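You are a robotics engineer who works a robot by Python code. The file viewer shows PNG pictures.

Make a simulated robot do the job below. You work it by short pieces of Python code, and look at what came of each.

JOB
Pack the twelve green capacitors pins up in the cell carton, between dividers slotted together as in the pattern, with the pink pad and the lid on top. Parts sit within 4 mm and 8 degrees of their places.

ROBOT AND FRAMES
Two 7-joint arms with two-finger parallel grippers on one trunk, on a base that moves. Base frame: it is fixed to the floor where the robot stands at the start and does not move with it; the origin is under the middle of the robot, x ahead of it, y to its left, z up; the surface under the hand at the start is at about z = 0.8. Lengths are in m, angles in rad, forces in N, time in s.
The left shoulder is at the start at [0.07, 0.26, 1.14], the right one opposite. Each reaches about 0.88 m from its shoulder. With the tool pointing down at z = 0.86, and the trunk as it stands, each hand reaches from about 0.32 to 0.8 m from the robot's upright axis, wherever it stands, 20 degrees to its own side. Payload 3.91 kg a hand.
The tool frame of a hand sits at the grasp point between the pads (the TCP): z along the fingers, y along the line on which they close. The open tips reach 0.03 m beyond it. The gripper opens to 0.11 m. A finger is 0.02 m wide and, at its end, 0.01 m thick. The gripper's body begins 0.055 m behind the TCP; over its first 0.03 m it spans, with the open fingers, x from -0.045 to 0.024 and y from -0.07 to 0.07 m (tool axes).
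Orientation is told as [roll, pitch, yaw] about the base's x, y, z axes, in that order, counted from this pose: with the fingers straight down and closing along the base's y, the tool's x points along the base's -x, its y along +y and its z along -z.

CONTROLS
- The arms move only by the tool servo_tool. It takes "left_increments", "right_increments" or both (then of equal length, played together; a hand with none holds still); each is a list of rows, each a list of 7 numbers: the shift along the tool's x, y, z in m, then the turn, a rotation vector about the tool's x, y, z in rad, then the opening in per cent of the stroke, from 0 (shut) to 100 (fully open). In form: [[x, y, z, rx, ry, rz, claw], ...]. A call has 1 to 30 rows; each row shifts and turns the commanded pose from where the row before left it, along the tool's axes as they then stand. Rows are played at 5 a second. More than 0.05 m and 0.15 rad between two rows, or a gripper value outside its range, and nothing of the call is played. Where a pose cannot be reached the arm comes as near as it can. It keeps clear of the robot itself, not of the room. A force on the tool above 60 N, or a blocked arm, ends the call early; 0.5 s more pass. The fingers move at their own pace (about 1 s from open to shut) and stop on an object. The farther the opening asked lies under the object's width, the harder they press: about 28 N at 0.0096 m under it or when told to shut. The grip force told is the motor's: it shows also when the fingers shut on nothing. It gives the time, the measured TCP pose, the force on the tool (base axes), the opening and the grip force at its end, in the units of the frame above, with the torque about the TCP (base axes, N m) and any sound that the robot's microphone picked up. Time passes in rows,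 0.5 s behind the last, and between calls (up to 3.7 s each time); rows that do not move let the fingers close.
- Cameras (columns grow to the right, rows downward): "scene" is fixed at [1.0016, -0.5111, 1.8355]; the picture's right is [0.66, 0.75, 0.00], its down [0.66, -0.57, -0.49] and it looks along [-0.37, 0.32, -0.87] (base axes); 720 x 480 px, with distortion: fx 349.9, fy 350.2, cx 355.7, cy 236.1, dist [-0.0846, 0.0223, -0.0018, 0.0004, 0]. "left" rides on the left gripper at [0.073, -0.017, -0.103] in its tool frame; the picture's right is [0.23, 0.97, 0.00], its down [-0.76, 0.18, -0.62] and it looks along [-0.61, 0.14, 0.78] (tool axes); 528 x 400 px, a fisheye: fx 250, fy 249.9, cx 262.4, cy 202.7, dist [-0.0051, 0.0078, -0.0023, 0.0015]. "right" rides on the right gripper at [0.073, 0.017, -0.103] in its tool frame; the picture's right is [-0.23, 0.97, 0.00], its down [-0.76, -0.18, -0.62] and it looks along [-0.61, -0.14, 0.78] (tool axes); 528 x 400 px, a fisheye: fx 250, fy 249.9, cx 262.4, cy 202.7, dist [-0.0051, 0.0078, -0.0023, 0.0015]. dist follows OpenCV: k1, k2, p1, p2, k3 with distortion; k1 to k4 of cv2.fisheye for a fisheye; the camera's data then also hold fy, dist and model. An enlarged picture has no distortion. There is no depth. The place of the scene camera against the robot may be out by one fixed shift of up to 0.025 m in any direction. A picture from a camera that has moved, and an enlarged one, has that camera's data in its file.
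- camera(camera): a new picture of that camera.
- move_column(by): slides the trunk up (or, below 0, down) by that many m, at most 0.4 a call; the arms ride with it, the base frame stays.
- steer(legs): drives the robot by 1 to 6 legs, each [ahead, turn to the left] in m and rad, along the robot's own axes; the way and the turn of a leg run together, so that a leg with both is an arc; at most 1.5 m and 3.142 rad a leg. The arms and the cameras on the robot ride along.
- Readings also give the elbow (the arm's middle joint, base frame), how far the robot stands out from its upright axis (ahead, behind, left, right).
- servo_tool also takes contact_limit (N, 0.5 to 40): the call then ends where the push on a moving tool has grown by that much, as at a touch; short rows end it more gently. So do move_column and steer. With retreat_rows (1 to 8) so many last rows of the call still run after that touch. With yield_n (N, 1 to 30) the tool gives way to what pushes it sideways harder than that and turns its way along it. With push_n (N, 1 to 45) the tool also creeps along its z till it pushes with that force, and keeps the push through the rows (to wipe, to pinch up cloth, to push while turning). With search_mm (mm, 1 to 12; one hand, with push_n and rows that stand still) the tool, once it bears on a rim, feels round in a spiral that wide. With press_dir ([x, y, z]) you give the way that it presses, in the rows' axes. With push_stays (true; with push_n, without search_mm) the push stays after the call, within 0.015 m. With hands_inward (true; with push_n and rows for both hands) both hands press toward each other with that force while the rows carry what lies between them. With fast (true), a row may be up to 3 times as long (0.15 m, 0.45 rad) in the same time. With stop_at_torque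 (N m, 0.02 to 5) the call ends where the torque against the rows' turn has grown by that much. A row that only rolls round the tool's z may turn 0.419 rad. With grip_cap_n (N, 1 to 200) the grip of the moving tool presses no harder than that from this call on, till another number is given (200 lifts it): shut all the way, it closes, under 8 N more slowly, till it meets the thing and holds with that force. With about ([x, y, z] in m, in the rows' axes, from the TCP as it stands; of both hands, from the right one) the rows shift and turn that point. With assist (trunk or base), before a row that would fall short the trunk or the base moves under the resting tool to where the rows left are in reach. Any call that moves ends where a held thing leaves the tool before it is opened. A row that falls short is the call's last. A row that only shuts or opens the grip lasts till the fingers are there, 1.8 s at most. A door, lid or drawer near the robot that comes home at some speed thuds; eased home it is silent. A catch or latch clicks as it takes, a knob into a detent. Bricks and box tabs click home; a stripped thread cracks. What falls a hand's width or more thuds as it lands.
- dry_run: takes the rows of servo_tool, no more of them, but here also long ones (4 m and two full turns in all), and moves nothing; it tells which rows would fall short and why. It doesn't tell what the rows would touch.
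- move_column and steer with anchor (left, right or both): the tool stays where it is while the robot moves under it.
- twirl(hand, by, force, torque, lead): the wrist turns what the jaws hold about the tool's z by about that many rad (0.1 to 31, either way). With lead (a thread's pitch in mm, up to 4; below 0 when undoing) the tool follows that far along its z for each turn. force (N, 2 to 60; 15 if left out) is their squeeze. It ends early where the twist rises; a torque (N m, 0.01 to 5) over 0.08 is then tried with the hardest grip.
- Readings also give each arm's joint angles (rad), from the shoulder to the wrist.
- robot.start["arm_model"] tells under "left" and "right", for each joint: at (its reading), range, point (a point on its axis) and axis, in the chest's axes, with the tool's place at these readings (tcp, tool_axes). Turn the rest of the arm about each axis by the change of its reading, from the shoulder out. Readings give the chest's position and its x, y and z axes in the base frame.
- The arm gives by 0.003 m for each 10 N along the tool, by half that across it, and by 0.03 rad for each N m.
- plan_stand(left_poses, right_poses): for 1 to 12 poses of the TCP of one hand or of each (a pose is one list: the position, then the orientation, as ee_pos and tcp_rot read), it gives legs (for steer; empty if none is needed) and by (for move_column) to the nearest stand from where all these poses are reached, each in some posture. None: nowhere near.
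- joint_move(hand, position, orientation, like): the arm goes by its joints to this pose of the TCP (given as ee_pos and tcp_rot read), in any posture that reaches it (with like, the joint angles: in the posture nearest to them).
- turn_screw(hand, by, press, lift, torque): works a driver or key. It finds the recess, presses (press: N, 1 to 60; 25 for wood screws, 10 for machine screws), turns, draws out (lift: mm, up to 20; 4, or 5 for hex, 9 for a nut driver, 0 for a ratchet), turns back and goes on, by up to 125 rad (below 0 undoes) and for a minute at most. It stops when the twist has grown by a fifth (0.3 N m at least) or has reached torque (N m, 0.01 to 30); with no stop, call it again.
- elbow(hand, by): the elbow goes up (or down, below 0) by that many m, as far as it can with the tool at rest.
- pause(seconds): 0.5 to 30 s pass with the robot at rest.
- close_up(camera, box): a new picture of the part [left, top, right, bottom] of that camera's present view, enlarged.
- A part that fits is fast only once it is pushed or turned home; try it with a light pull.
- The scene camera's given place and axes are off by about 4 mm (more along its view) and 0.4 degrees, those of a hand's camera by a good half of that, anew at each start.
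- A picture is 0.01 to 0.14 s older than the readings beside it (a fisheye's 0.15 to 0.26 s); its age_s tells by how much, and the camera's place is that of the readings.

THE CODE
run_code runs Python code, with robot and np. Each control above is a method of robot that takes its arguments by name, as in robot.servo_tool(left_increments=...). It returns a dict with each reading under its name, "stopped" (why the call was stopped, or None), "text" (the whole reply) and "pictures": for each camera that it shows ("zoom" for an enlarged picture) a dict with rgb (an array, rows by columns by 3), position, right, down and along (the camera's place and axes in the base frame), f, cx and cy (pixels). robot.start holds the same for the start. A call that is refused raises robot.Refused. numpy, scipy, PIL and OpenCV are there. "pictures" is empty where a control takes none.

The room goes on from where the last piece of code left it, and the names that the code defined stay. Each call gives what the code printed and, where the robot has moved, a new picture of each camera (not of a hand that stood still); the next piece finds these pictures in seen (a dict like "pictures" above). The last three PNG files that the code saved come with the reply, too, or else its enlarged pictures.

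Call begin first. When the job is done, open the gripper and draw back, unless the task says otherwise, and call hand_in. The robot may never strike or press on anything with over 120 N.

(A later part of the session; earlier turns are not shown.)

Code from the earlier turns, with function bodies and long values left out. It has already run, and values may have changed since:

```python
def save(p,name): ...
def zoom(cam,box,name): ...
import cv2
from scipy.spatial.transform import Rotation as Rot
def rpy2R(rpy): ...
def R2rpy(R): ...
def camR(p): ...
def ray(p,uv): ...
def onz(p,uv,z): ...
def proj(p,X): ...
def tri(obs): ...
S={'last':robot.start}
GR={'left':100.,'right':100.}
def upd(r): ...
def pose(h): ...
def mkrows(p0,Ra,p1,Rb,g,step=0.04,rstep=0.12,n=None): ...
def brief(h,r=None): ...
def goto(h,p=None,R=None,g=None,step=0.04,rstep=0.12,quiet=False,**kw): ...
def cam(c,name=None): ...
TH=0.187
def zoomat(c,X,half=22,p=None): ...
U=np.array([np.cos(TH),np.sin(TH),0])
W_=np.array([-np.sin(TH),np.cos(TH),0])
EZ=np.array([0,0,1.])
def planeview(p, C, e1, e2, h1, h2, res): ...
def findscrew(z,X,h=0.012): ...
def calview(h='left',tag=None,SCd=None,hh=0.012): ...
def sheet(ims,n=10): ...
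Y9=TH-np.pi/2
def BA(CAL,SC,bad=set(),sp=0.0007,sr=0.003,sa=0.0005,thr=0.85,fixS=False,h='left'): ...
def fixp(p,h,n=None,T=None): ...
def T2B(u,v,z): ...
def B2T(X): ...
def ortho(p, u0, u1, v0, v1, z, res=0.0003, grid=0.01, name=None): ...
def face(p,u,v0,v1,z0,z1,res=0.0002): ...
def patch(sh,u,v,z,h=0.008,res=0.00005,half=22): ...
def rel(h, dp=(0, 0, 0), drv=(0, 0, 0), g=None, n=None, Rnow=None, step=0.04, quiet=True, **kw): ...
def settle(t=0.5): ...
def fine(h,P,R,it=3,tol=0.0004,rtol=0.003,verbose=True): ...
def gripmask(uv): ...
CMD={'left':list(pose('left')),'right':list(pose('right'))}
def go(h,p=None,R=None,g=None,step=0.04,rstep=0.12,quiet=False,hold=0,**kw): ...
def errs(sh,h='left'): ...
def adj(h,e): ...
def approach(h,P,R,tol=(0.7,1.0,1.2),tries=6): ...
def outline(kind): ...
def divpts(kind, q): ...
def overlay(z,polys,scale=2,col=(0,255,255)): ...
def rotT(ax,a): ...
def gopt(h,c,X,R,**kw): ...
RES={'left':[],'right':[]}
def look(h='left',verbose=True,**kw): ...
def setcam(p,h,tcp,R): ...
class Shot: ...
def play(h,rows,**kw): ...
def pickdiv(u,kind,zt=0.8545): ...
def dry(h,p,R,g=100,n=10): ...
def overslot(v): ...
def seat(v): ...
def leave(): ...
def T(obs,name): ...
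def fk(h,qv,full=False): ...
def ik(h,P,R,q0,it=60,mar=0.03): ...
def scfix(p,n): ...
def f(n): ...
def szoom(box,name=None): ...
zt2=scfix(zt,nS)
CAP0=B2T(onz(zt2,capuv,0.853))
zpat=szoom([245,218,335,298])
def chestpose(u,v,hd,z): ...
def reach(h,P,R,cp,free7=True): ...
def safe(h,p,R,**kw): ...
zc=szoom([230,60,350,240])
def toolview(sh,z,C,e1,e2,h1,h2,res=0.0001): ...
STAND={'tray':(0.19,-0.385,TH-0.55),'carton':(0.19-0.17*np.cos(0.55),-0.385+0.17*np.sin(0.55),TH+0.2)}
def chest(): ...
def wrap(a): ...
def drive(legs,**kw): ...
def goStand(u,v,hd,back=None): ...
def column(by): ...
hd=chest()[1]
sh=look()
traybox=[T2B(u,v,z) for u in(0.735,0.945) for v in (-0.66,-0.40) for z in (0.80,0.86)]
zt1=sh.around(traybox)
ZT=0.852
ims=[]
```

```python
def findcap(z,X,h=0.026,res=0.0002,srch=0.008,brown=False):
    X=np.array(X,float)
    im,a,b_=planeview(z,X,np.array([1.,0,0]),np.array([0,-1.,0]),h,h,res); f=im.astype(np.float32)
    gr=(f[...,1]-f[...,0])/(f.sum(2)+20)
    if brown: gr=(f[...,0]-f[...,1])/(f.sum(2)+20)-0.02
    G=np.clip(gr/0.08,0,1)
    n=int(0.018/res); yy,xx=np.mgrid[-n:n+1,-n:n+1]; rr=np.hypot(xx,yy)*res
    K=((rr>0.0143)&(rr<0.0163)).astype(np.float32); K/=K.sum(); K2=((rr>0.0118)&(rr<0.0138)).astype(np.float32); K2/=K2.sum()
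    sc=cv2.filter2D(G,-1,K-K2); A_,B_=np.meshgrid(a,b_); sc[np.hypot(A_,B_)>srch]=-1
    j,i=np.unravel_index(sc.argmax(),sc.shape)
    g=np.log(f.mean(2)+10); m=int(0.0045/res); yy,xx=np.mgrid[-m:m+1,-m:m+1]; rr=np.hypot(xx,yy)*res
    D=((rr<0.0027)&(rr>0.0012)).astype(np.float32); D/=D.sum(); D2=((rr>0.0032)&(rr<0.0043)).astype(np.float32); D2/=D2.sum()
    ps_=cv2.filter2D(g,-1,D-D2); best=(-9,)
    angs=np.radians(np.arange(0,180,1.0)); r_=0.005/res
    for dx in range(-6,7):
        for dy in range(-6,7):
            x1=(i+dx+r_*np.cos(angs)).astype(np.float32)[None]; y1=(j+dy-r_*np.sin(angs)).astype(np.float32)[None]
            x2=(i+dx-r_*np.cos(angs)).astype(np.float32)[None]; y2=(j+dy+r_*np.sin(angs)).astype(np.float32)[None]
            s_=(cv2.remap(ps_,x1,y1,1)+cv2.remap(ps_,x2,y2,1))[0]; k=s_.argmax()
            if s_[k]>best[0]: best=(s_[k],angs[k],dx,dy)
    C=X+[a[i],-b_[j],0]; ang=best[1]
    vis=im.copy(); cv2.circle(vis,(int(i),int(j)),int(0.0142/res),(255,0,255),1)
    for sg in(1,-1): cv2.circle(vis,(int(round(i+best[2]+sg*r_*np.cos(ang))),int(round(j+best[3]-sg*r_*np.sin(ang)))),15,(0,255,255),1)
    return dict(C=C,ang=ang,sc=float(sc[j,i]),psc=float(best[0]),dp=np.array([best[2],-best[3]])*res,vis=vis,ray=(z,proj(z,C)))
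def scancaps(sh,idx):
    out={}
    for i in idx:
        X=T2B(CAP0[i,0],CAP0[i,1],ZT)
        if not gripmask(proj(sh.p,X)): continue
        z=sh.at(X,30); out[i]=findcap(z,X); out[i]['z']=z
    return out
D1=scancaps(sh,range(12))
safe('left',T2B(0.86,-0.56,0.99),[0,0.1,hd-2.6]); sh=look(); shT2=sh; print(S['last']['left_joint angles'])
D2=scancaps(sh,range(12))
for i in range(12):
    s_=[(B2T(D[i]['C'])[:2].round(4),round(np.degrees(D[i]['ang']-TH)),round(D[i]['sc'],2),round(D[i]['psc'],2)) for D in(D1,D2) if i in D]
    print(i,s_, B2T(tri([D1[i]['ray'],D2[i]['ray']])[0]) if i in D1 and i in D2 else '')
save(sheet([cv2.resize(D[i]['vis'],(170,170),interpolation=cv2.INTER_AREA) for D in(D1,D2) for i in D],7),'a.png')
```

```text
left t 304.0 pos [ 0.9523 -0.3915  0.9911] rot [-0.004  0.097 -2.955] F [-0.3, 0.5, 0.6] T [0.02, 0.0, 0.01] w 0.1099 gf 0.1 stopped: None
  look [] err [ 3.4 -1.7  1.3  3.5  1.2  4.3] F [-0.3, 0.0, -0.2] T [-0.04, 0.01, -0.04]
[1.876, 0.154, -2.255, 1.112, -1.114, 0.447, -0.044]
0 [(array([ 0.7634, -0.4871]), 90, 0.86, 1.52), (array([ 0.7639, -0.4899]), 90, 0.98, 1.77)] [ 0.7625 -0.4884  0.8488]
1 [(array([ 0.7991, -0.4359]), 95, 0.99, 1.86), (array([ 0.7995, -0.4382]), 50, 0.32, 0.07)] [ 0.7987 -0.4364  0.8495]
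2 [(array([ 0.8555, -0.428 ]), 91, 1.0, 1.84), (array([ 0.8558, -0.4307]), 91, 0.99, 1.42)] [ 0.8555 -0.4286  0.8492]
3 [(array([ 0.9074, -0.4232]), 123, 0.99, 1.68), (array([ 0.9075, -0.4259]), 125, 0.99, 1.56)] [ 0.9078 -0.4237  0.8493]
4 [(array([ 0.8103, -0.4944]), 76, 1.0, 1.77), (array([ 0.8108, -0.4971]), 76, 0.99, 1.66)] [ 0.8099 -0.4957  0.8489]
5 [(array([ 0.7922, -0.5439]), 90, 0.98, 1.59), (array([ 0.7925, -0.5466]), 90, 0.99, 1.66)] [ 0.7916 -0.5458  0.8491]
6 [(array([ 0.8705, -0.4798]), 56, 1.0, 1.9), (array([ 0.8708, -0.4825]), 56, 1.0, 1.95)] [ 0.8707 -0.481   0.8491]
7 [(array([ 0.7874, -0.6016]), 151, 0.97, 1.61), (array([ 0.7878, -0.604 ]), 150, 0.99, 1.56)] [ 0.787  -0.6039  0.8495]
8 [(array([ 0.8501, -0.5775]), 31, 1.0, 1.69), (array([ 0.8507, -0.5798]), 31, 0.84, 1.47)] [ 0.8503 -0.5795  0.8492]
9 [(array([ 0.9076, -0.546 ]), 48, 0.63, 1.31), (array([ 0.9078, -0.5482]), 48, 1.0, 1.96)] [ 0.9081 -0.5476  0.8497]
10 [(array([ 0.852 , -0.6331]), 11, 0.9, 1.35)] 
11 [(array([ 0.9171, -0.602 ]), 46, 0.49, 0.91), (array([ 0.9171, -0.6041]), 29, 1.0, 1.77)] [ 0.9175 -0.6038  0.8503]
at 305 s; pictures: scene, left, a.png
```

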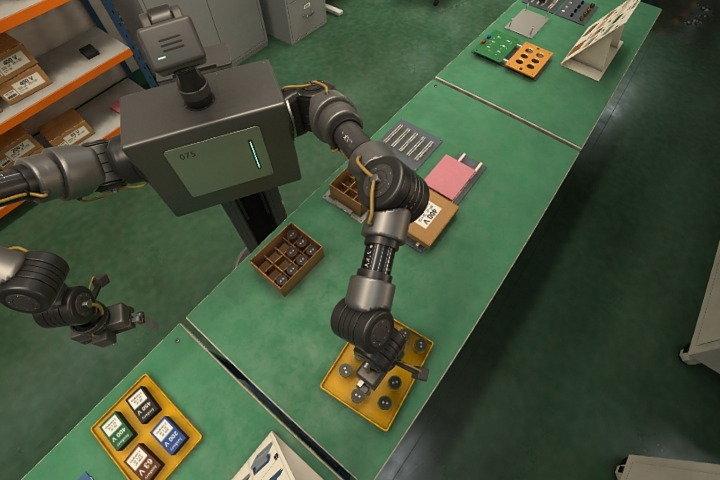

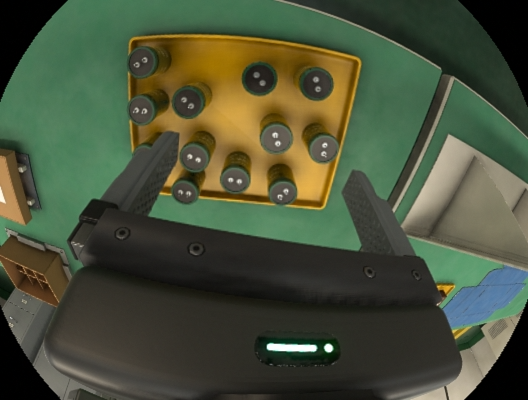

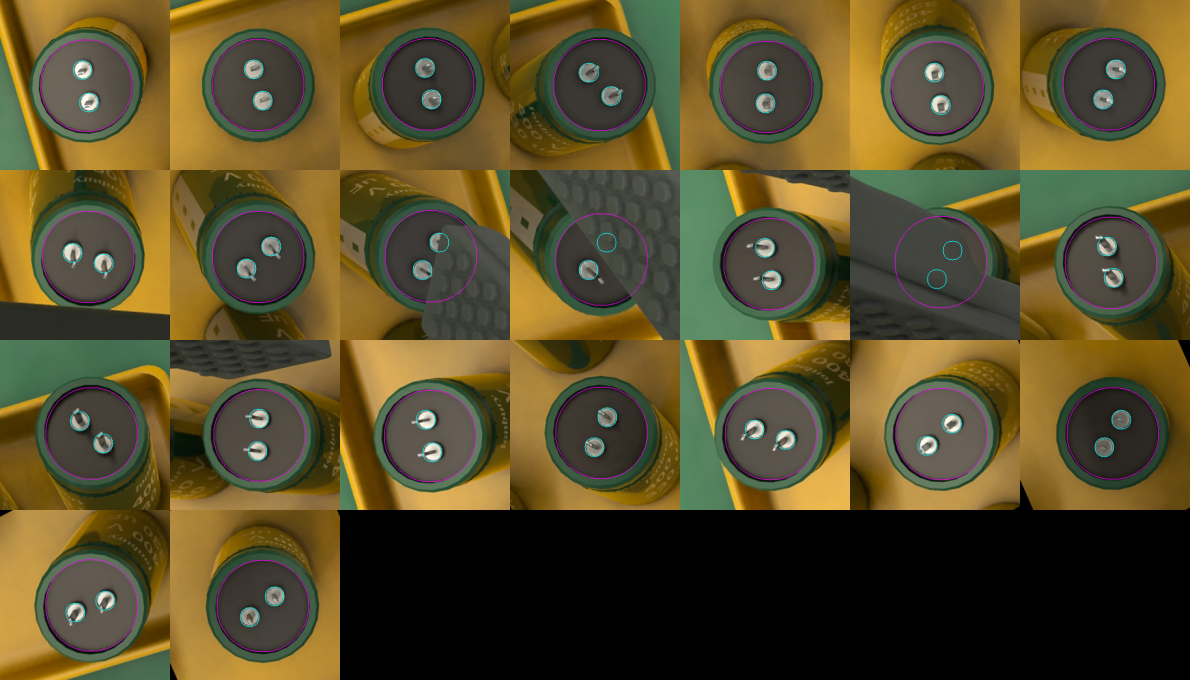

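```python
ZT=0.8505
CAPS={}
for i in range(12):
    good=[D[i] for D in(D1,D2) if i in D and D[i]['sc']>0.8 and D[i]['psc']>1.3]
    C=np.mean([onz(*g_['ray'],ZT) for g_ in good],0); CAPS[i]=dict(C=C,ang=good[0]['ang'])
def unwrap(z,C,ang,ztop):
    th=np.radians(np.arange(0,360,2.0))+ang; hs=np.arange(0.006,0.048,0.0012)
    TH_,HS=np.meshgrid(th,hs); N_=np.stack([np.cos(TH_),np.sin(TH_),0*TH_],-1)
    X=np.array([C[0],C[1],ztop])+0.0175*N_-HS[...,None]*EZ
    uv=proj(z,X.reshape(-1,3)).reshape(TH_.shape+(2,)).astype(np.float32)
    im=cv2.remap(z['rgb'],uv[...,0],uv[...,1],1); d=z['position']-X; d/=np.linalg.norm(d,axis=-1,keepdims=True)
    im[(d*N_).sum(-1)<0.04]=0; return im
rows=[]
for i in range(12):
    r_=[unwrap(D[i]['z'],CAPS[i]['C'],CAPS[i]['ang'],ZT) if i in D else np.zeros((35,180,3),np.uint8) for D in(D1,D2)]+[unwrap(zt2,T2B(*CAP0[i]),CAPS[i]['ang'],0.853)]
    im=np.hstack([np.pad(x,((0,3),(0,6),(0,0)),constant_values=255) for x in r_]); im=cv2.resize(im,None,fx=2,fy=1.4); cv2.putText(im,str(i),(2,14),0,0.5,(255,0,0),2); rows.append(im)
save(np.vstack(rows),'a.png')
safe('left',T2B(0.66,-0.42,1.0),[0,0,hd-2.4]); safe('left',T2B(0.60,-0.36,0.97),[0,0,hd-2.2]); sh=look()
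zpp=sh.around([T2B(u,v,z) for u in(0.37,0.51) for v in (-0.55,-0.37) for z in (0.83,0.868)]); save(zpp,'b.png')
```

```text
Traceback (most recent call last):
  File "code57", line 17, in <module>
    im=np.hstack([np.pad(x,((0,3),(0,6),(0,0)),constant_values=255) for x in r_]); im=cv2.resize(im,None,fx=2,fy=1.4); cv2.putText(im,str(i),(2,14),0,0.5,(255,0,0),2); rows.append(im)
ValueError: all the input array dimensions except for the concatenation axis must match exactly, but along dimension 0, the array at index 0 has size 38 and the array at index 1 has size 39
at 305 s; pictures: none, as the robot has not moved
```

```python
rows=[]
for i in range(12):
    r_=[unwrap(D[i]['z'],CAPS[i]['C'],CAPS[i]['ang'],ZT) if i in D else np.zeros((35,180,3),np.uint8) for D in(D1,D2)]+[unwrap(zt2,T2B(*CAP0[i]),CAPS[i]['ang'],0.853)]
    im=np.hstack([np.pad(x[:35],((0,3),(0,6),(0,0)),constant_values=255) for x in r_]); im=cv2.resize(im,None,fx=2,fy=1.4); cv2.putText(im,str(i),(2,14),0,0.5,(255,0,0),2); rows.append(im)
save(np.vstack(rows),'a.png')
safe('left',T2B(0.66,-0.42,1.0),[0,0,hd-2.4]); safe('left',T2B(0.60,-0.36,0.97),[0,0,hd-2.2]); sh=look()
zpp=sh.around([T2B(u,v,z) for u in(0.37,0.51) for v in (-0.55,-0.37) for z in (0.83,0.868)]); save(zpp,'b.png')
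```

```text
left t 306.5 pos [ 0.7287 -0.2927  1.0033] rot [ 0.008  0.002 -2.75 ] F [0.1, 0.0, 0.1] T [0.01, 0.02, 0.01] w 0.1099 gf 0.1 stopped: None
Traceback (most recent call last):
  File "code58", line 7, in <module>
    safe('left',T2B(0.66,-0.42,1.0),[0,0,hd-2.4]); safe('left',T2B(0.60,-0.36,0.97),[0,0,hd-2.2]); sh=look()
                                                   ~~~~^^^^^^^^^^^^^^^^^^^^^^^^^^^^^^^^^^^^^^^^^^
  File "code50", line 4, in safe
    if 'every row' not in t: raise RuntimeError('NOT MOVED: '+t)
                             ^^^^^^^^^^^^^^^^^^^^^^^^^^^^^^^^^^^
RuntimeError: NOT MOVED: left hand would fall short: row 10 (row 10: joint 3, 4 at its end (1 is at the shoulder); short by 0.006 m and 0.017 rad; the last pose is in reach with the trunk moved by 0.05 m; with assist the robot looks for a place from which the rows are in reach)
at 306 s; pictures: scene, left, a.png
```

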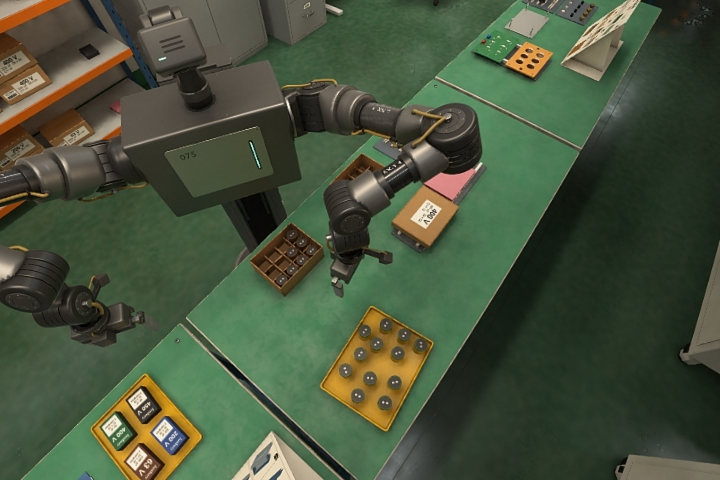

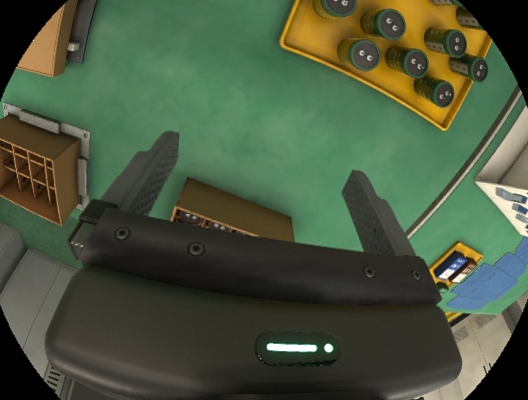

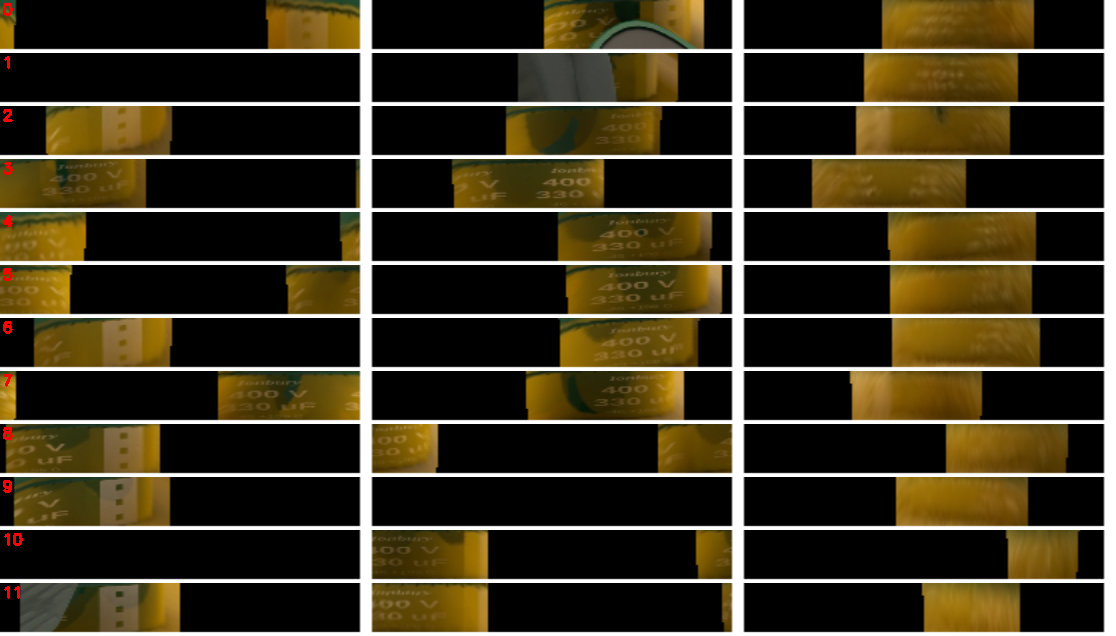

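```python
for i in(0,1,3): CAPS[i]['ang']+=np.pi
pats=[T2B(0.53-0.0003*y,-0.34-0.0003*x,0.852) for x,y in[(171,158),(315,163),(454,168),(598,174),(165,302),(310,308),(160,447)]]
save(np.vstack([cv2.resize(unwrap(zpat,C,TH+np.pi/2-0.035,0.852)[:20],None,fx=3,fy=2.5) for C in pats[3:]]),'a.png')
CU,CV=0.4385,-0.0855
def fclear(C,psi,others,w=0.043):
    R=rpy2R([0,0,TH+psi]); best=9
    for O in others:
        d=R.T@(O-C); dx=max(abs(d[0])-0.01,0); dy=max(abs(d[1])-(w/2+0.01),w/2-abs(d[1]),0); best=min(best,np.hypot(dx,dy)-0.0175)
    return best
d2r=np.pi/180
PLAN=[(11,(0,-0.0641),-90,'full'),(10,(0,0.0641),-90,'full'),(9,(0,-0.0201),-90,'full'),(8,(0,0.0215),-90,'full'),
      (7,(0.0433,-0.0201),-180,'full'),(6,(-0.0433,-0.0201),-180,'full'),(5,(0.0433,0.0215),-180,'mid'),(4,(-0.0433,0.0215),-180,'mid'),
      (2,(0.0433,-0.0641),-180,'rim'),(3,(-0.0433,-0.0641),-90,'rim'),(1,(0.0433,0.0641),-90,'rim'),(0,(-0.0433,0.0641),-260,'rim')]
left_=list(range(12))
for i,cell,psi,kind in PLAN:
    dl=wrap(TH+np.pi/2-CAPS[i]['ang']); pk=(psi*d2r-dl)%(-2*np.pi); left_.remove(i)
    print(i,B2T(CAPS[i]['C']),'turn',round(dl/d2r),'pick psi',round(pk/d2r),'clear',round(fclear(CAPS[i]['C'],pk,[CAPS[j]['C'] for j in left_])*1000,1))
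```

```text
11 [ 0.9171 -0.6045  0.8505] turn 61 pick psi -151 clear 6.5
10 [ 0.8515 -0.6336  0.8505] turn 79 pick psi -169 clear 4.7
9 [ 0.9077 -0.5483  0.8505] turn 42 pick psi -132 clear 26.2
8 [ 0.8503 -0.5791  0.8505] turn 59 pick psi -149 clear 18.0
7 [ 0.7872 -0.6034  0.8505] turn -61 pick psi -119 clear 25.5
6 [ 0.8707 -0.4811  0.8505] turn 34 pick psi -214 clear 14.2
5 [ 0.7919 -0.5456  0.8505] turn 0 pick psi -180 clear 2.7
4 [ 0.8102 -0.4957  0.8505] turn 14 pick psi -194 clear 10.9
2 [ 0.8556 -0.4289  0.8505] turn -1 pick psi -179 clear 28.4
3 [ 0.9077 -0.4241  0.8505] turn 147 pick psi -237 clear 59.3
1 [ 0.7991 -0.4358  0.8505] turn 175 pick psi -265 clear 22.7
0 [ 0.7631 -0.4885  0.8505] turn 180 pick psi -80 clear 9000
at 306 s; pictures: a.png
```

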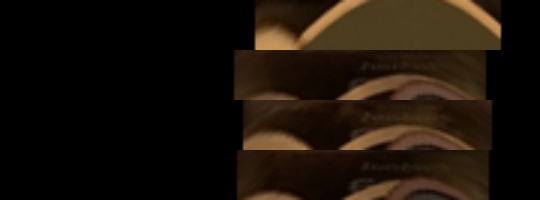

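```python
PLAN=[(11,(0,-0.0641),-90,'full'),(10,(0,0.0641),-90,'full'),(9,(0,-0.0203),-90,'full'),(5,(0,0.0214),-90,'full'),
      (8,(0.0433,-0.0203),-180,'full'),(7,(-0.0433,-0.0203),-180,'full'),(6,(0.0433,0.0214),-180,'mid'),(4,(-0.0433,0.0214),-180,'mid'),
      (2,(0.0433,-0.0641),-180,'rim'),(3,(-0.0433,-0.0641),-90,'rim'),(1,(0.0433,0.0641),-90,'rim'),(0,(-0.0433,0.0641),-260,'rim')]
left_=list(range(12)); PK={}
for i,cell,psi,kind in PLAN:
    dl=wrap(TH+np.pi/2-CAPS[i]['ang']); pk=(psi*d2r-dl)%(-2*np.pi); left_.remove(i); PK[i]=pk
    print(i,'pick psi',round(pk/d2r),'clear',round(fclear(CAPS[i]['C'],pk,[CAPS[j]['C'] for j in left_])*1000,1))
def track(k=0.3,kr=0.0,h='left',verbose=True,**kw):
    sh=look(h,verbose,**kw); e=RES[h][-1].copy()
    if np.abs(e[:3]).max()>8: raise RuntimeError('pose far off the command %s'%e)
    e[:3]*=k; e[3:]*=kr; adj(h,e); return sh
def curyaw(h='left'):
    y=R2rpy(CMD[h][1])[2]; ref=chest()[1]-(S['last'][h+'_joint angles'][6]-2.7)*-1
    return y+2*np.pi*np.round((ref-y)/(2*np.pi))
def goyaw(P,yaw,g=None,h='left',step=0.04,quiet=True):
    # level move with the yaw unwound the way that the wrist allows
    y0=curyaw(h); p0,Ra=CMD[h]; g=GR[h] if g is None else g
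    m=max(1,int(np.ceil(abs(yaw-y0)/1.5))); rows=[]
    for k in range(1,m+1):
        p1=CMD[h][0]+(np.array(P)-CMD[h][0])*k/m; Rb=rpy2R([0,0,y0+(yaw-y0)*k/m]); rows+=mkrows(p0,Ra,p1,Rb,g,step,0.14); p0,Ra=p1,Rb
    for i in range(0,len(rows),30):
        t=robot.dry_run(**{h+'_increments':rows[i:i+30]})['text']
        if 'every row' not in t: raise RuntimeError('NOT MOVED: '+t)
        r=play(h,rows[i:i+30])
        if r['stopped']: raise RuntimeError(r['stopped'])
    if not quiet: brief(h)
def carry(z=0.975,yaw=None):
    c0,h0=chest(); P=c0+rotT(EZ,h0)@np.array([0.52,0.22,0]); P[2]=z
    goyaw(P,curyaw() if yaw is None else yaw)
def totray(i):
    C=B2T(CAPS[i]['C']); a=np.arctan2(C[1]+0.385,C[0]-0.19)
    goStand(0.19,-0.385,TH+a-0.47)
print(curyaw(),R2rpy(CMD['left'][1]))
carry(); totray(11)
i=11; C=CAPS[i]['C']
goyaw(np.r_[C[:2],0.975],TH+PK[i],g=39); track(kr=0.3)
safe('left',np.r_[C[:2],0.90],CMD['left'][1],step=0.025); sh=track(); print(S['last']['left_joint angles'])
d=findcap(sh.at(C,35),C); print(B2T(d['C']-C)*1000,d['sc'],d['psc'],np.degrees(d['ang']-TH)); save(d['vis'],'a.png')
```

```text
11 pick psi -151 clear 6.5
10 pick psi -169 clear 4.7
9 pick psi -132 clear 26.2
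5 pick psi -90 clear 18.3
8 pick psi -239 clear 17.6
7 pick psi -119 clear 73.6
6 pick psi -214 clear 14.2
4 pick psi -194 clear 10.9
2 pick psi -179 clear 28.4
3 pick psi -237 clear 59.3
1 pick psi -265 clear 22.7
0 pick psi -80 clear 9000
-2.757366143934607 [ 0.      0.     -2.7574]
drove [[0.0, -0.219]] -> T [ 0.1898 -0.3845  1.2221] hd-TH -0.762 read [0.2566, -0.3448, -0.571] stopped None
  look [] err [ 2.7 -2.2  2.7  4.5  1.5  2.5] F [0.3, -0.1, -0.5] T [0.0, 0.0, 0.01]
left t 313.4 pos [ 1.0161 -0.4227  0.8998] rot [-0.003  0.    -2.432] F [0.4, -0.1, -0.1] T [0.0, -0.01, -0.03] w 0.0437 gf 0.0 stopped: None
  look [] err [ 2.7 -0.4  0.2  0.7 -0.5 11.5] F [-0.2, -0.2, 0.2] T [0.02, 0.0, 0.01]
[1.63, 0.293, -2.25, 0.702, -1.152, 0.529, 0.216]
[-0.0106  1.0197  0.    ] 0.8575689792633057 1.314988374710083 28.285689231053603
at 314 s; pictures: scene, right, left, a.png
```

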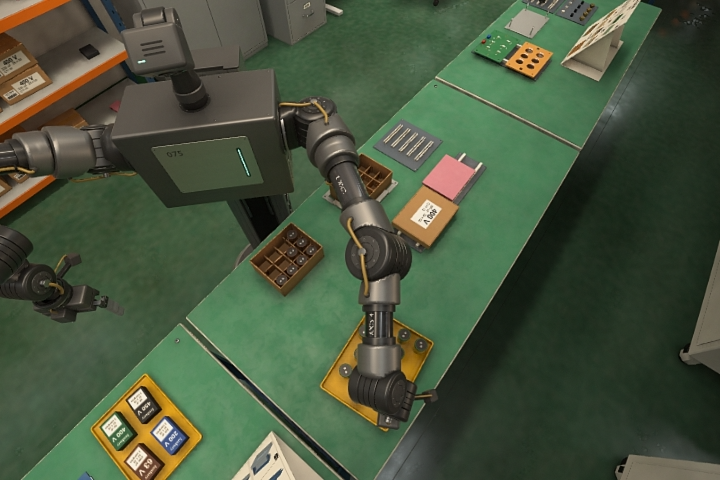

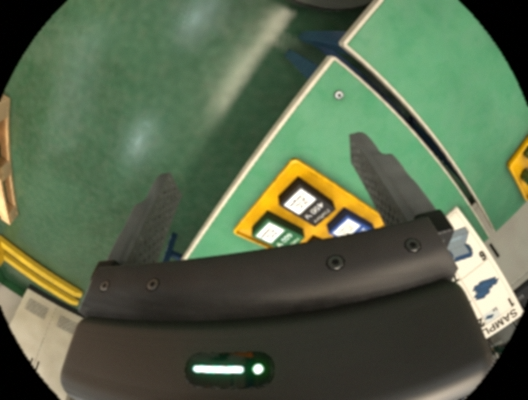

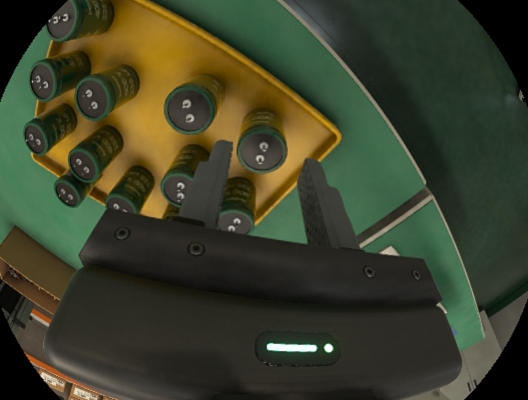

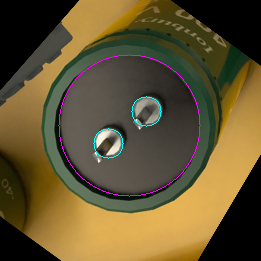

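```python
HELD={}
def grab(C,depth):
    R=CMD['left'][1]; P=np.r_[C[:2],ZT+0.03-depth]
    go('left',P+[0,0,0.012],R,step=0.01,quiet=True); sh=track(0.4)
    for k in range(5):
        if k: go('left',P+[0,0,0.002],R,quiet=True)
        go('left',P,R,step=0.006,quiet=True,contact_limit=4)
        if S['last']['stopped']: raise RuntimeError('touched')
        sh=look(); e=sh.R.T@(sh.tcp-P)*1000
        if abs(e[0])<2 and abs(e[1])<1.2 and abs(e[2])<1.2: break
        e_=RES['left'][-1].copy(); e_[3:]=0; adj('left',e_*0.35)
    go('left',g=0,hold=3,grip_cap_n=20); sh=look()
    w=S['last']['left_width']
    if not 0.031<w<0.037: raise RuntimeError('width %s'%w)
    zt=(sh.R.T@(np.r_[C[:2],ZT]-sh.tcp))[2]
    go('left',CMD['left'][0]+[0,0,0.02],step=0.008,quiet=True)
    go('left',np.r_[CMD['left'][0][:2],0.975],step=0.025,quiet=True)
    return inhand(zt)
def inhand(zt):
    sh=track(0.25); X=sh.tcp+sh.R@np.array([0,0,zt]); z=sh.at(X,42); d=findcap(z,X,srch=0.006)
    c_=sh.R.T@(d['C']-sh.tcp); yaw=R2rpy(sh.R)[2]
    HELD.update(top=c_,bot=c_+[0,0,0.05],dang=d['ang']-yaw,vis=d['vis'],z=z)
    print('in hand mm',np.round(c_*1000,1),'scores',round(d['sc'],2),round(d['psc'],2),'pins to hand deg',round(np.degrees(wrap(2*HELD['dang'])/2),1),'w',S['last']['left_width'],'Fz',S['last']['left_mean force'])
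    return d
d=grab(d['C'],0.009); save(np.hstack([cv2.resize(d['vis'],(528,528)),HELD['z']['rgb']]),'a.png')
```

```text
look [] err [-0.1  0.1  0.8 -0.4  0.2 10.4] F [0.0, -0.1, -0.2] T [-0.01, 0.03, -0.05]
  look [] err [-0.2 -0.1  0.9 -1.   0.3 10.7] F [-0.5, 0.6, 0.4] T [0.01, -0.01, 0.02]
left t 318.2 pos [ 1.0135 -0.4227  0.872 ] rot [-0.001  0.    -2.432] F [-0.3, 0.2, 1.0] T [0.03, 0.01, 0.0] w 0.0339 gf 16.7 stopped: None
  look [] err [ 0.2 -0.4  0.6 -0.9  0.4 10.8] F [-0.9, 1.0, 0.6] T [-0.03, 0.01, 0.03]
  look [] err [ 0.7 -0.9  0.4  1.2  0.1  9.9] F [0.0, 0.2, -0.5] T [0.0, 0.02, 0.02]
in hand mm [-2.1  0.  21.6] scores 0.88 1.66 pins to hand deg -0.6 w 0.0339 Fz [0.06, 0.04, -0.93]
at 322 s; pictures: scene, left, a.png
```

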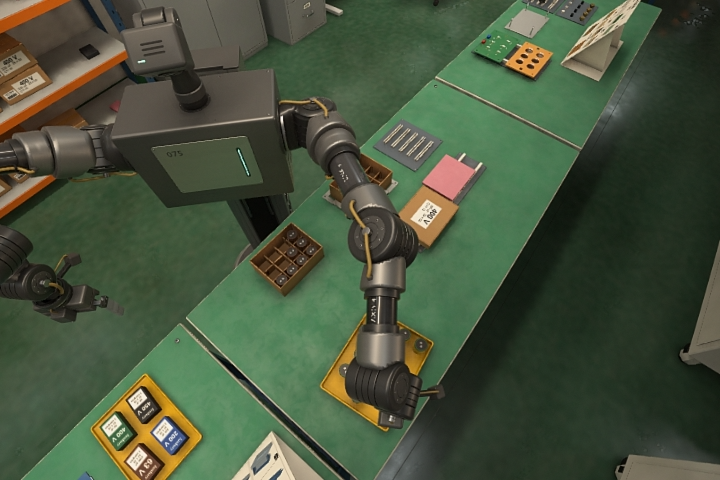

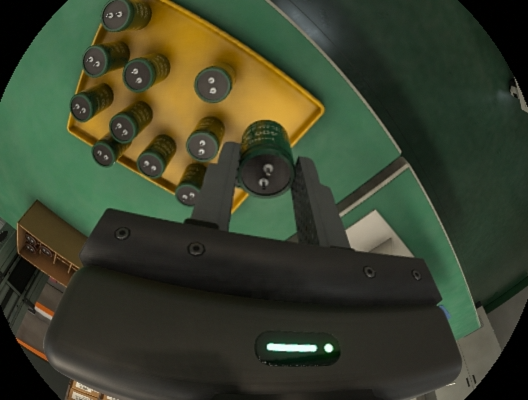

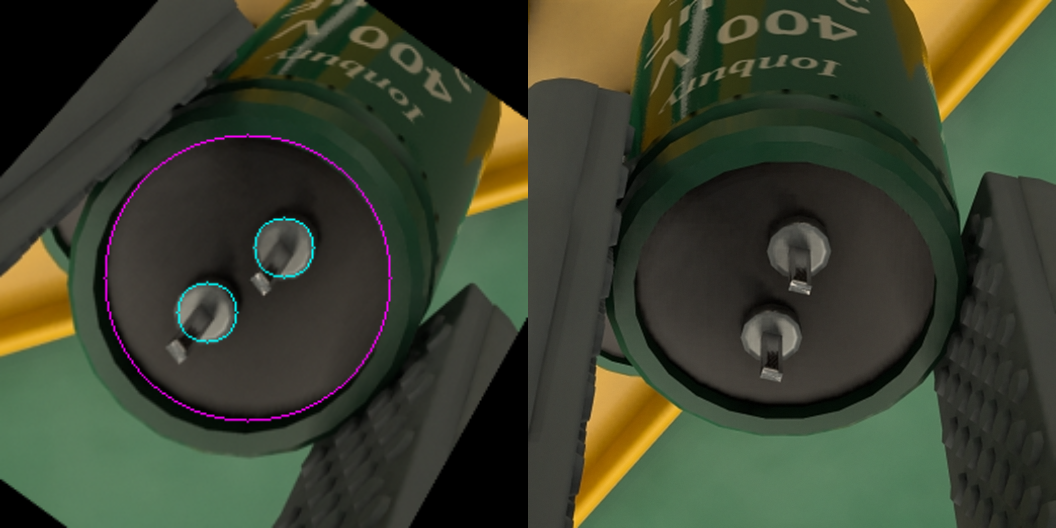

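```python
def circ(C,r,R=np.eye(3),n=48):
    t=np.linspace(0,2*np.pi,n,endpoint=False); return np.array(C)+np.c_[r*np.cos(t),r*np.sin(t),0*t]@R.T
def capoverlay(sh,top,tilt=(0,0),scale=1.8):
    Rc=sh.R@Rot.from_rotvec([tilt[0],tilt[1],0]).as_matrix(); T0=sh.tcp+sh.R@top
    z=sh.box([225,112,310,205])
    return overlay(z,[circ(T0,0.0148,Rc),circ(T0+Rc@[0,0,0.0012],0.0175,Rc),circ(T0+Rc@[0,0,0.049],0.0175,Rc)],scale=scale)
sh=look(); save(capoverlay(sh,HELD['top']),'a.png')
```

```text
look [] err [ 0.6 -0.6  0.2  1.2  0.2  9.9] F [-0.2, 1.2, -0.8] T [-0.03, 0.0, 0.02]
at 322 s; pictures: scene, a.png
```

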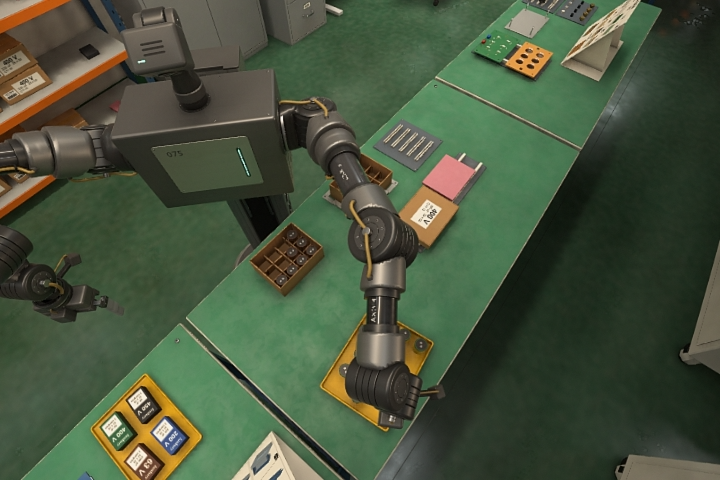

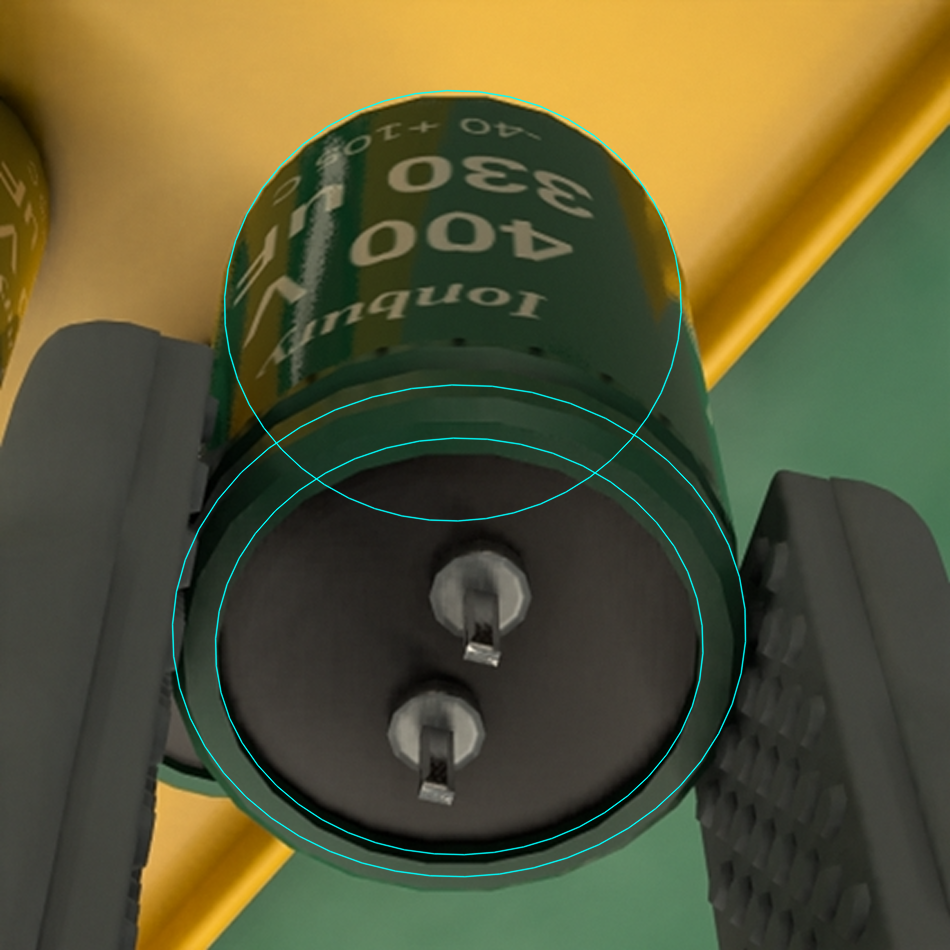

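```python
def tocarton(psi):
    c0,h0=chest(); u,v,hd=STAND['carton']
    carry(yaw=TH+psi*d2r-hd+h0)
    goStand(u,v,hd,back=True)
def cellpt(cell,z): return T2B(CU+cell[0],CV+cell[1],z)
def gridpolys():
    P=[[T2B(CU+a*0.0661,CV+b*0.0866,0.868) for a,b in[(1,1),(1,-1),(-1,-1),(-1,1)]]]
    for a in(-0.02085,0.02085): P.append([T2B(CU+a+0.0002+s1*0.0015,CV+0.001+s2*0.083,0.838) for s1,s2 in[(1,1),(1,-1),(-1,-1),(-1,1)]])
    for b in(-0.0417,0,0.0417): P.append([T2B(CU+0.0002+s1*0.065,CV+0.001+b+s2*0.0015,0.838) for s1,s2 in[(1,1),(1,-1),(-1,-1),(-1,1)]])
    return P
def overcell(cell,psi):
    yaw=TH+psi*d2r; a=wrap(2*(TH+np.pi/2-(yaw+HELD['dang'])))/2
    if abs(a)<0.1: yaw+=a
    R=rpy2R([0,0,yaw]); b=HELD['bot']; HELD['R']=R
    goyaw(cellpt(cell,0.903)-R@b,yaw); track(0.4,0.3)
    gopt('left',b,cellpt(cell,0.876),R,step=0.015,quiet=True); track(0.4)
    gopt('left',b,cellpt(cell,0.846),R,step=0.008,quiet=True,contact_limit=3)
    if S['last']['stopped']: raise RuntimeError('touched')
    sh=track(0.4); print('bottom off cell mm',np.round(B2T(sh.tcp+sh.R@b-cellpt(cell,0.846))*1000,1)); return sh
i,cell,psi,kind=PLAN[0]
tocarton(psi); sh=overcell(cell,psi); print(S['last']['left_joint angles'])
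save(overlay(sh.box([170,40,370,210]),gridpolys()+[circ(sh.tcp+sh.R@HELD['bot'],0.0175)],scale=1.6),'a.png')
```

```text
drove [[0.0, 0.202], [-0.17, 0.0], [0.0, 0.76]] -> T [ 0.0493 -0.2981  1.2218] hd-TH 0.197 read [0.1052, -0.2844, 0.391] stopped None
  look [] err [-0.3 -2.2 -0.1 -4.3 -1.7  5.1] F [-0.3, 0.7, -1.2] T [0.01, 0.05, 0.03]
  look [] err [-0.1  0.  -1.  -3.8 -1.3  4. ] F [-1.0, 0.2, -0.8] T [0.0, 0.04, 0.0]
  look [] err [ 2.6 -0.4 -0.5 -3.  -0.5  4.3] F [-0.3, 1.0, -1.0] T [0.0, -0.01, 0.0]
bottom off cell mm [ 2.7 -0.6 -0.5]
[1.721, 0.147, -1.929, 2.026, -1.203, -0.01, 1.669]
at 334 s; pictures: scene, right, left, a.png
```

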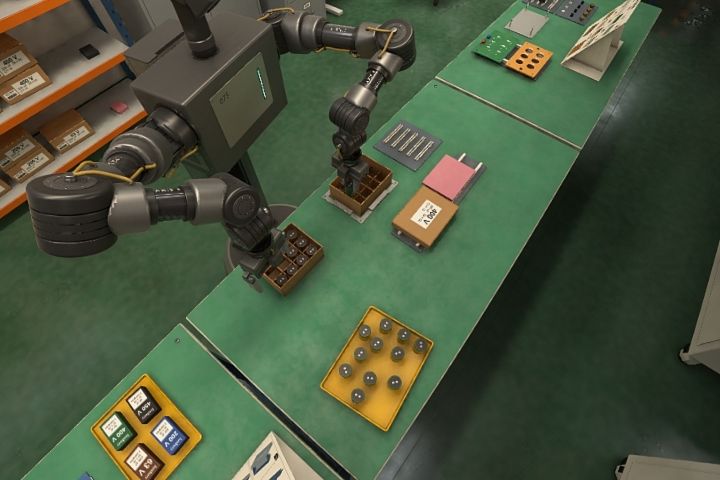

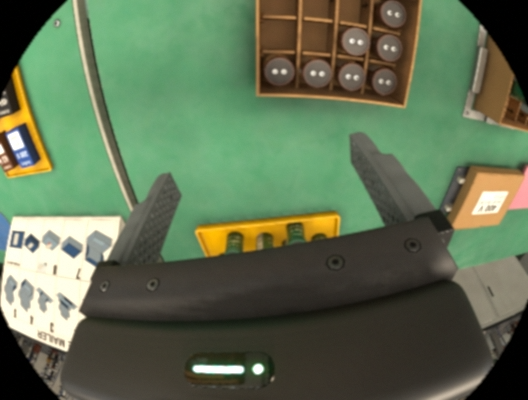

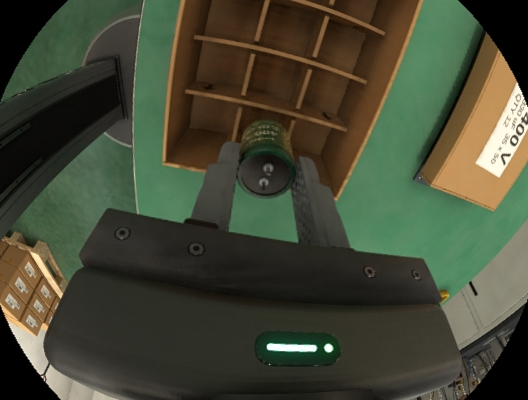

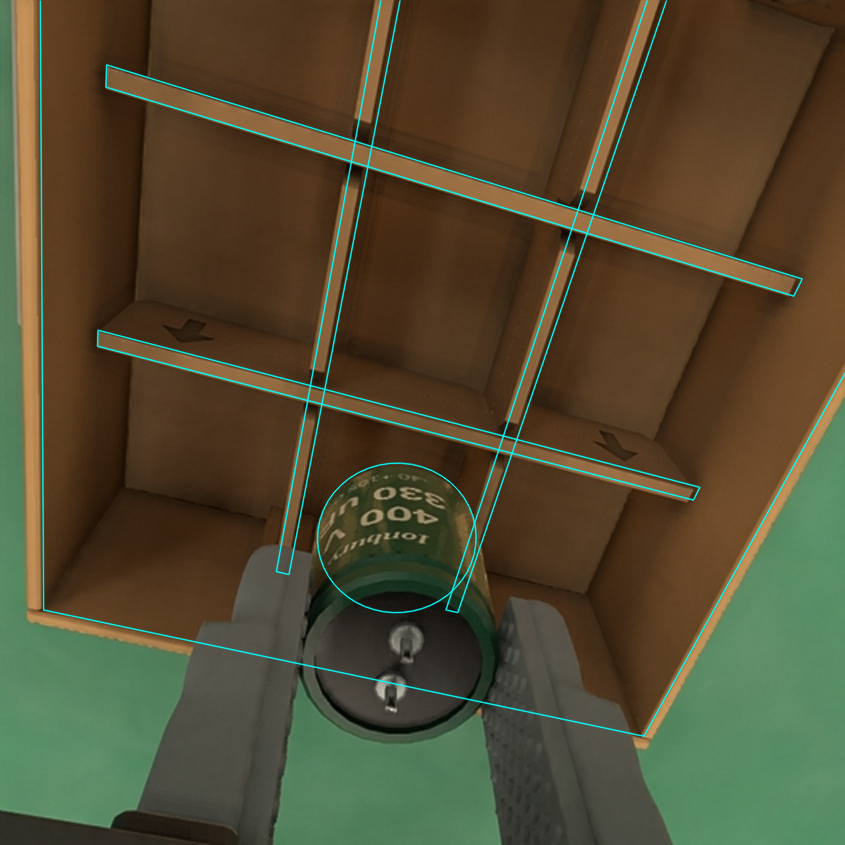

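```python
def settle_on(X,tol=(0.8,0.8,1.3),tries=8,k=0.3,lim=3):
    b=HELD['bot']; R=HELD['R']
    for n in range(tries):
        if n: gopt('left',b,X+[0,0,0.0015],R,quiet=True)
        gopt('left',b,X,R,step=0.004,quiet=True,contact_limit=lim)
        st=S['last']['stopped']
        sh=look(verbose=False); off=B2T(sh.tcp+sh.R@b-X)*1000; print('   off',np.round(off,1),len(sh.obs),S['last']['left_mean force'])
        if st: return sh,False
        if (np.abs(off)<tol).all(): return sh,True
        e=RES['left'][-1].copy(); e[3:]=0; adj('left',e*k)
    return sh,True
def enter(cell):
    b=HELD['bot']; R=HELD['R']
    for att in range(4):
        sh,ok=settle_on(cellpt(cell,0.8405))
        if ok:
            gopt('left',b,cellpt(cell,0.829),R,step=0.005,quiet=True,contact_limit=3)
            if not S['last']['stopped']: return
        print('touched at',B2T(pose('left')[0]+R@b)); gopt('left',b,cellpt(cell,0.846),R,step=0.005,quiet=True)
    raise RuntimeError('could not enter')
def letgo():
    go('left',g=35.5,hold=2,quiet=True)
    go('left',CMD['left'][0]+[0,0,0.018],step=0.006,quiet=True,contact_limit=5)
    if S['last']['stopped']: raise RuntimeError('touched on the way up')
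    go('left',np.r_[CMD['left'][0][:2],0.935],step=0.02,quiet=True)
enter(cell); b=HELD['bot']; R=HELD['R']
gopt('left',b,cellpt(cell,0.808),R,step=0.005,contact_limit=4)
gopt('left',b,cellpt(cell,0.797),R,step=0.002,contact_limit=3)
sh=look(); print('bottom',B2T(sh.tcp+sh.R@b),'off',B2T(sh.tcp+sh.R@b-cellpt(cell,0.802))*1000)
save(capoverlay(sh,HELD['top'],scale=1.2),'a.png')
```

```text
off [2.2 0.7 0. ] 0 [0.15, -0.09, -0.65]
   off [ 1.  -0.3  1. ] 0 [0.11, -0.12, -0.46]
   off [-0.7  0.1 -0.1] 0 [-0.44, -0.38, -0.86]
left t 340.8 pos [ 0.4592 -0.0621  0.8802] rot [ 0.002 -0.004 -1.369] F [-0.3, 0.0, -0.6] T [0.01, 0.0, -0.03] w 0.0339 gf 16.4 stopped: None
left t 342.8 pos [ 0.4584 -0.062   0.8702] rot [ 0.002 -0.002 -1.367] F [-0.2, 0.0, -0.1] T [-0.02, 0.02, 0.03] w 0.0339 gf 16.5 stopped: stopped in row 6 (left hand): the force on the tool changed by as much as was asked; the commanded pose now lies on the row's line, as far along as the tool got
  look [] err [-0.4  1.3 -0.1 -1.9  0.1  4.1] F [-0.4, 0.0, 0.0] T [0.04, 0.0, 0.01]
bottom [ 0.4381 -0.1484  0.7985] off [-0.4006  1.1847 -3.5279]
at 343 s; pictures: scene, left, a.png
```

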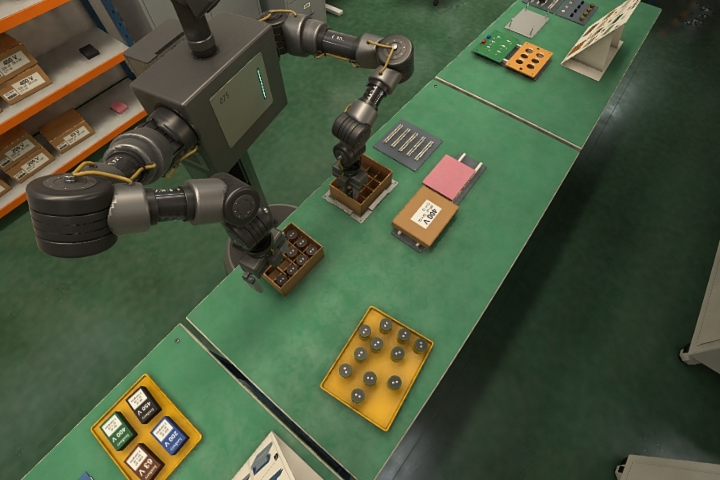

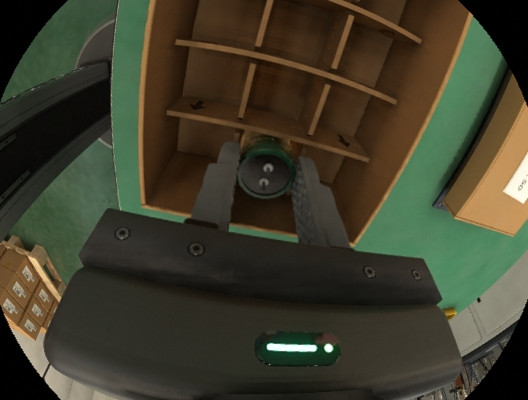

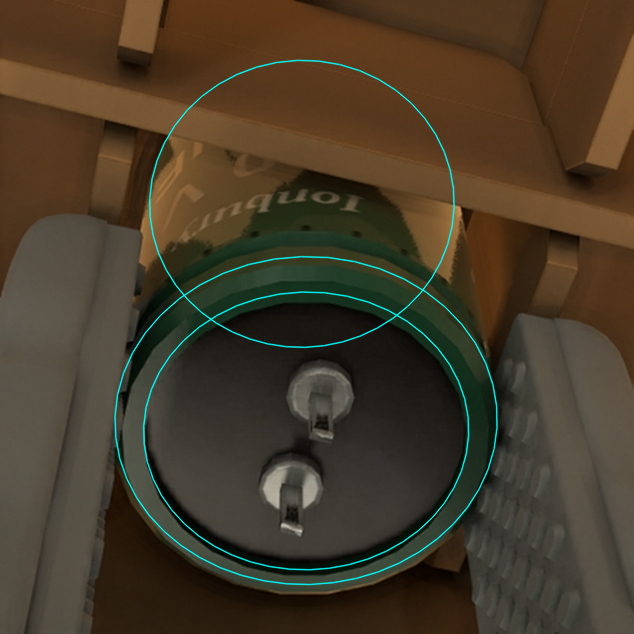

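```python
ZC=0.849; PLACED=[]
def checkcells(cells,sh=None):
    sh=sh or look(verbose=False); vis=[]
    for cell in cells:
        X=cellpt(cell,ZC)
        if not gripmask(proj(sh.p,X)): continue
        d=findcap(sh.at(X,30),X,srch=0.007); nom=(cell[0],np.sign(cell[1])*(0.0641 if abs(cell[1])>0.04 else 0.02085))
        off=B2T(d['C']-cellpt(nom,ZC))*1000
        print('cell',cell,'off nominal',np.round(off[:2],1),'pins deg',round(np.degrees(wrap(2*(d['ang']-TH-np.pi/2))/2)),'sc',round(d['sc'],2),round(d['psc'],2)); vis.append(cv2.resize(d['vis'],(170,170),interpolation=cv2.INTER_AREA))
    return sh,vis
letgo(); PLACED.append(cell)
sh,vis=checkcells(PLACED); save(overlay(sh.box([170,40,370,210]),gridpolys(),scale=1.2),'a.png')
```

```text
cell (0, -0.0641) off nominal [0.3 1.4] pins deg -1 sc 0.89 1.48
at 347 s; pictures: scene, left, a.png
```

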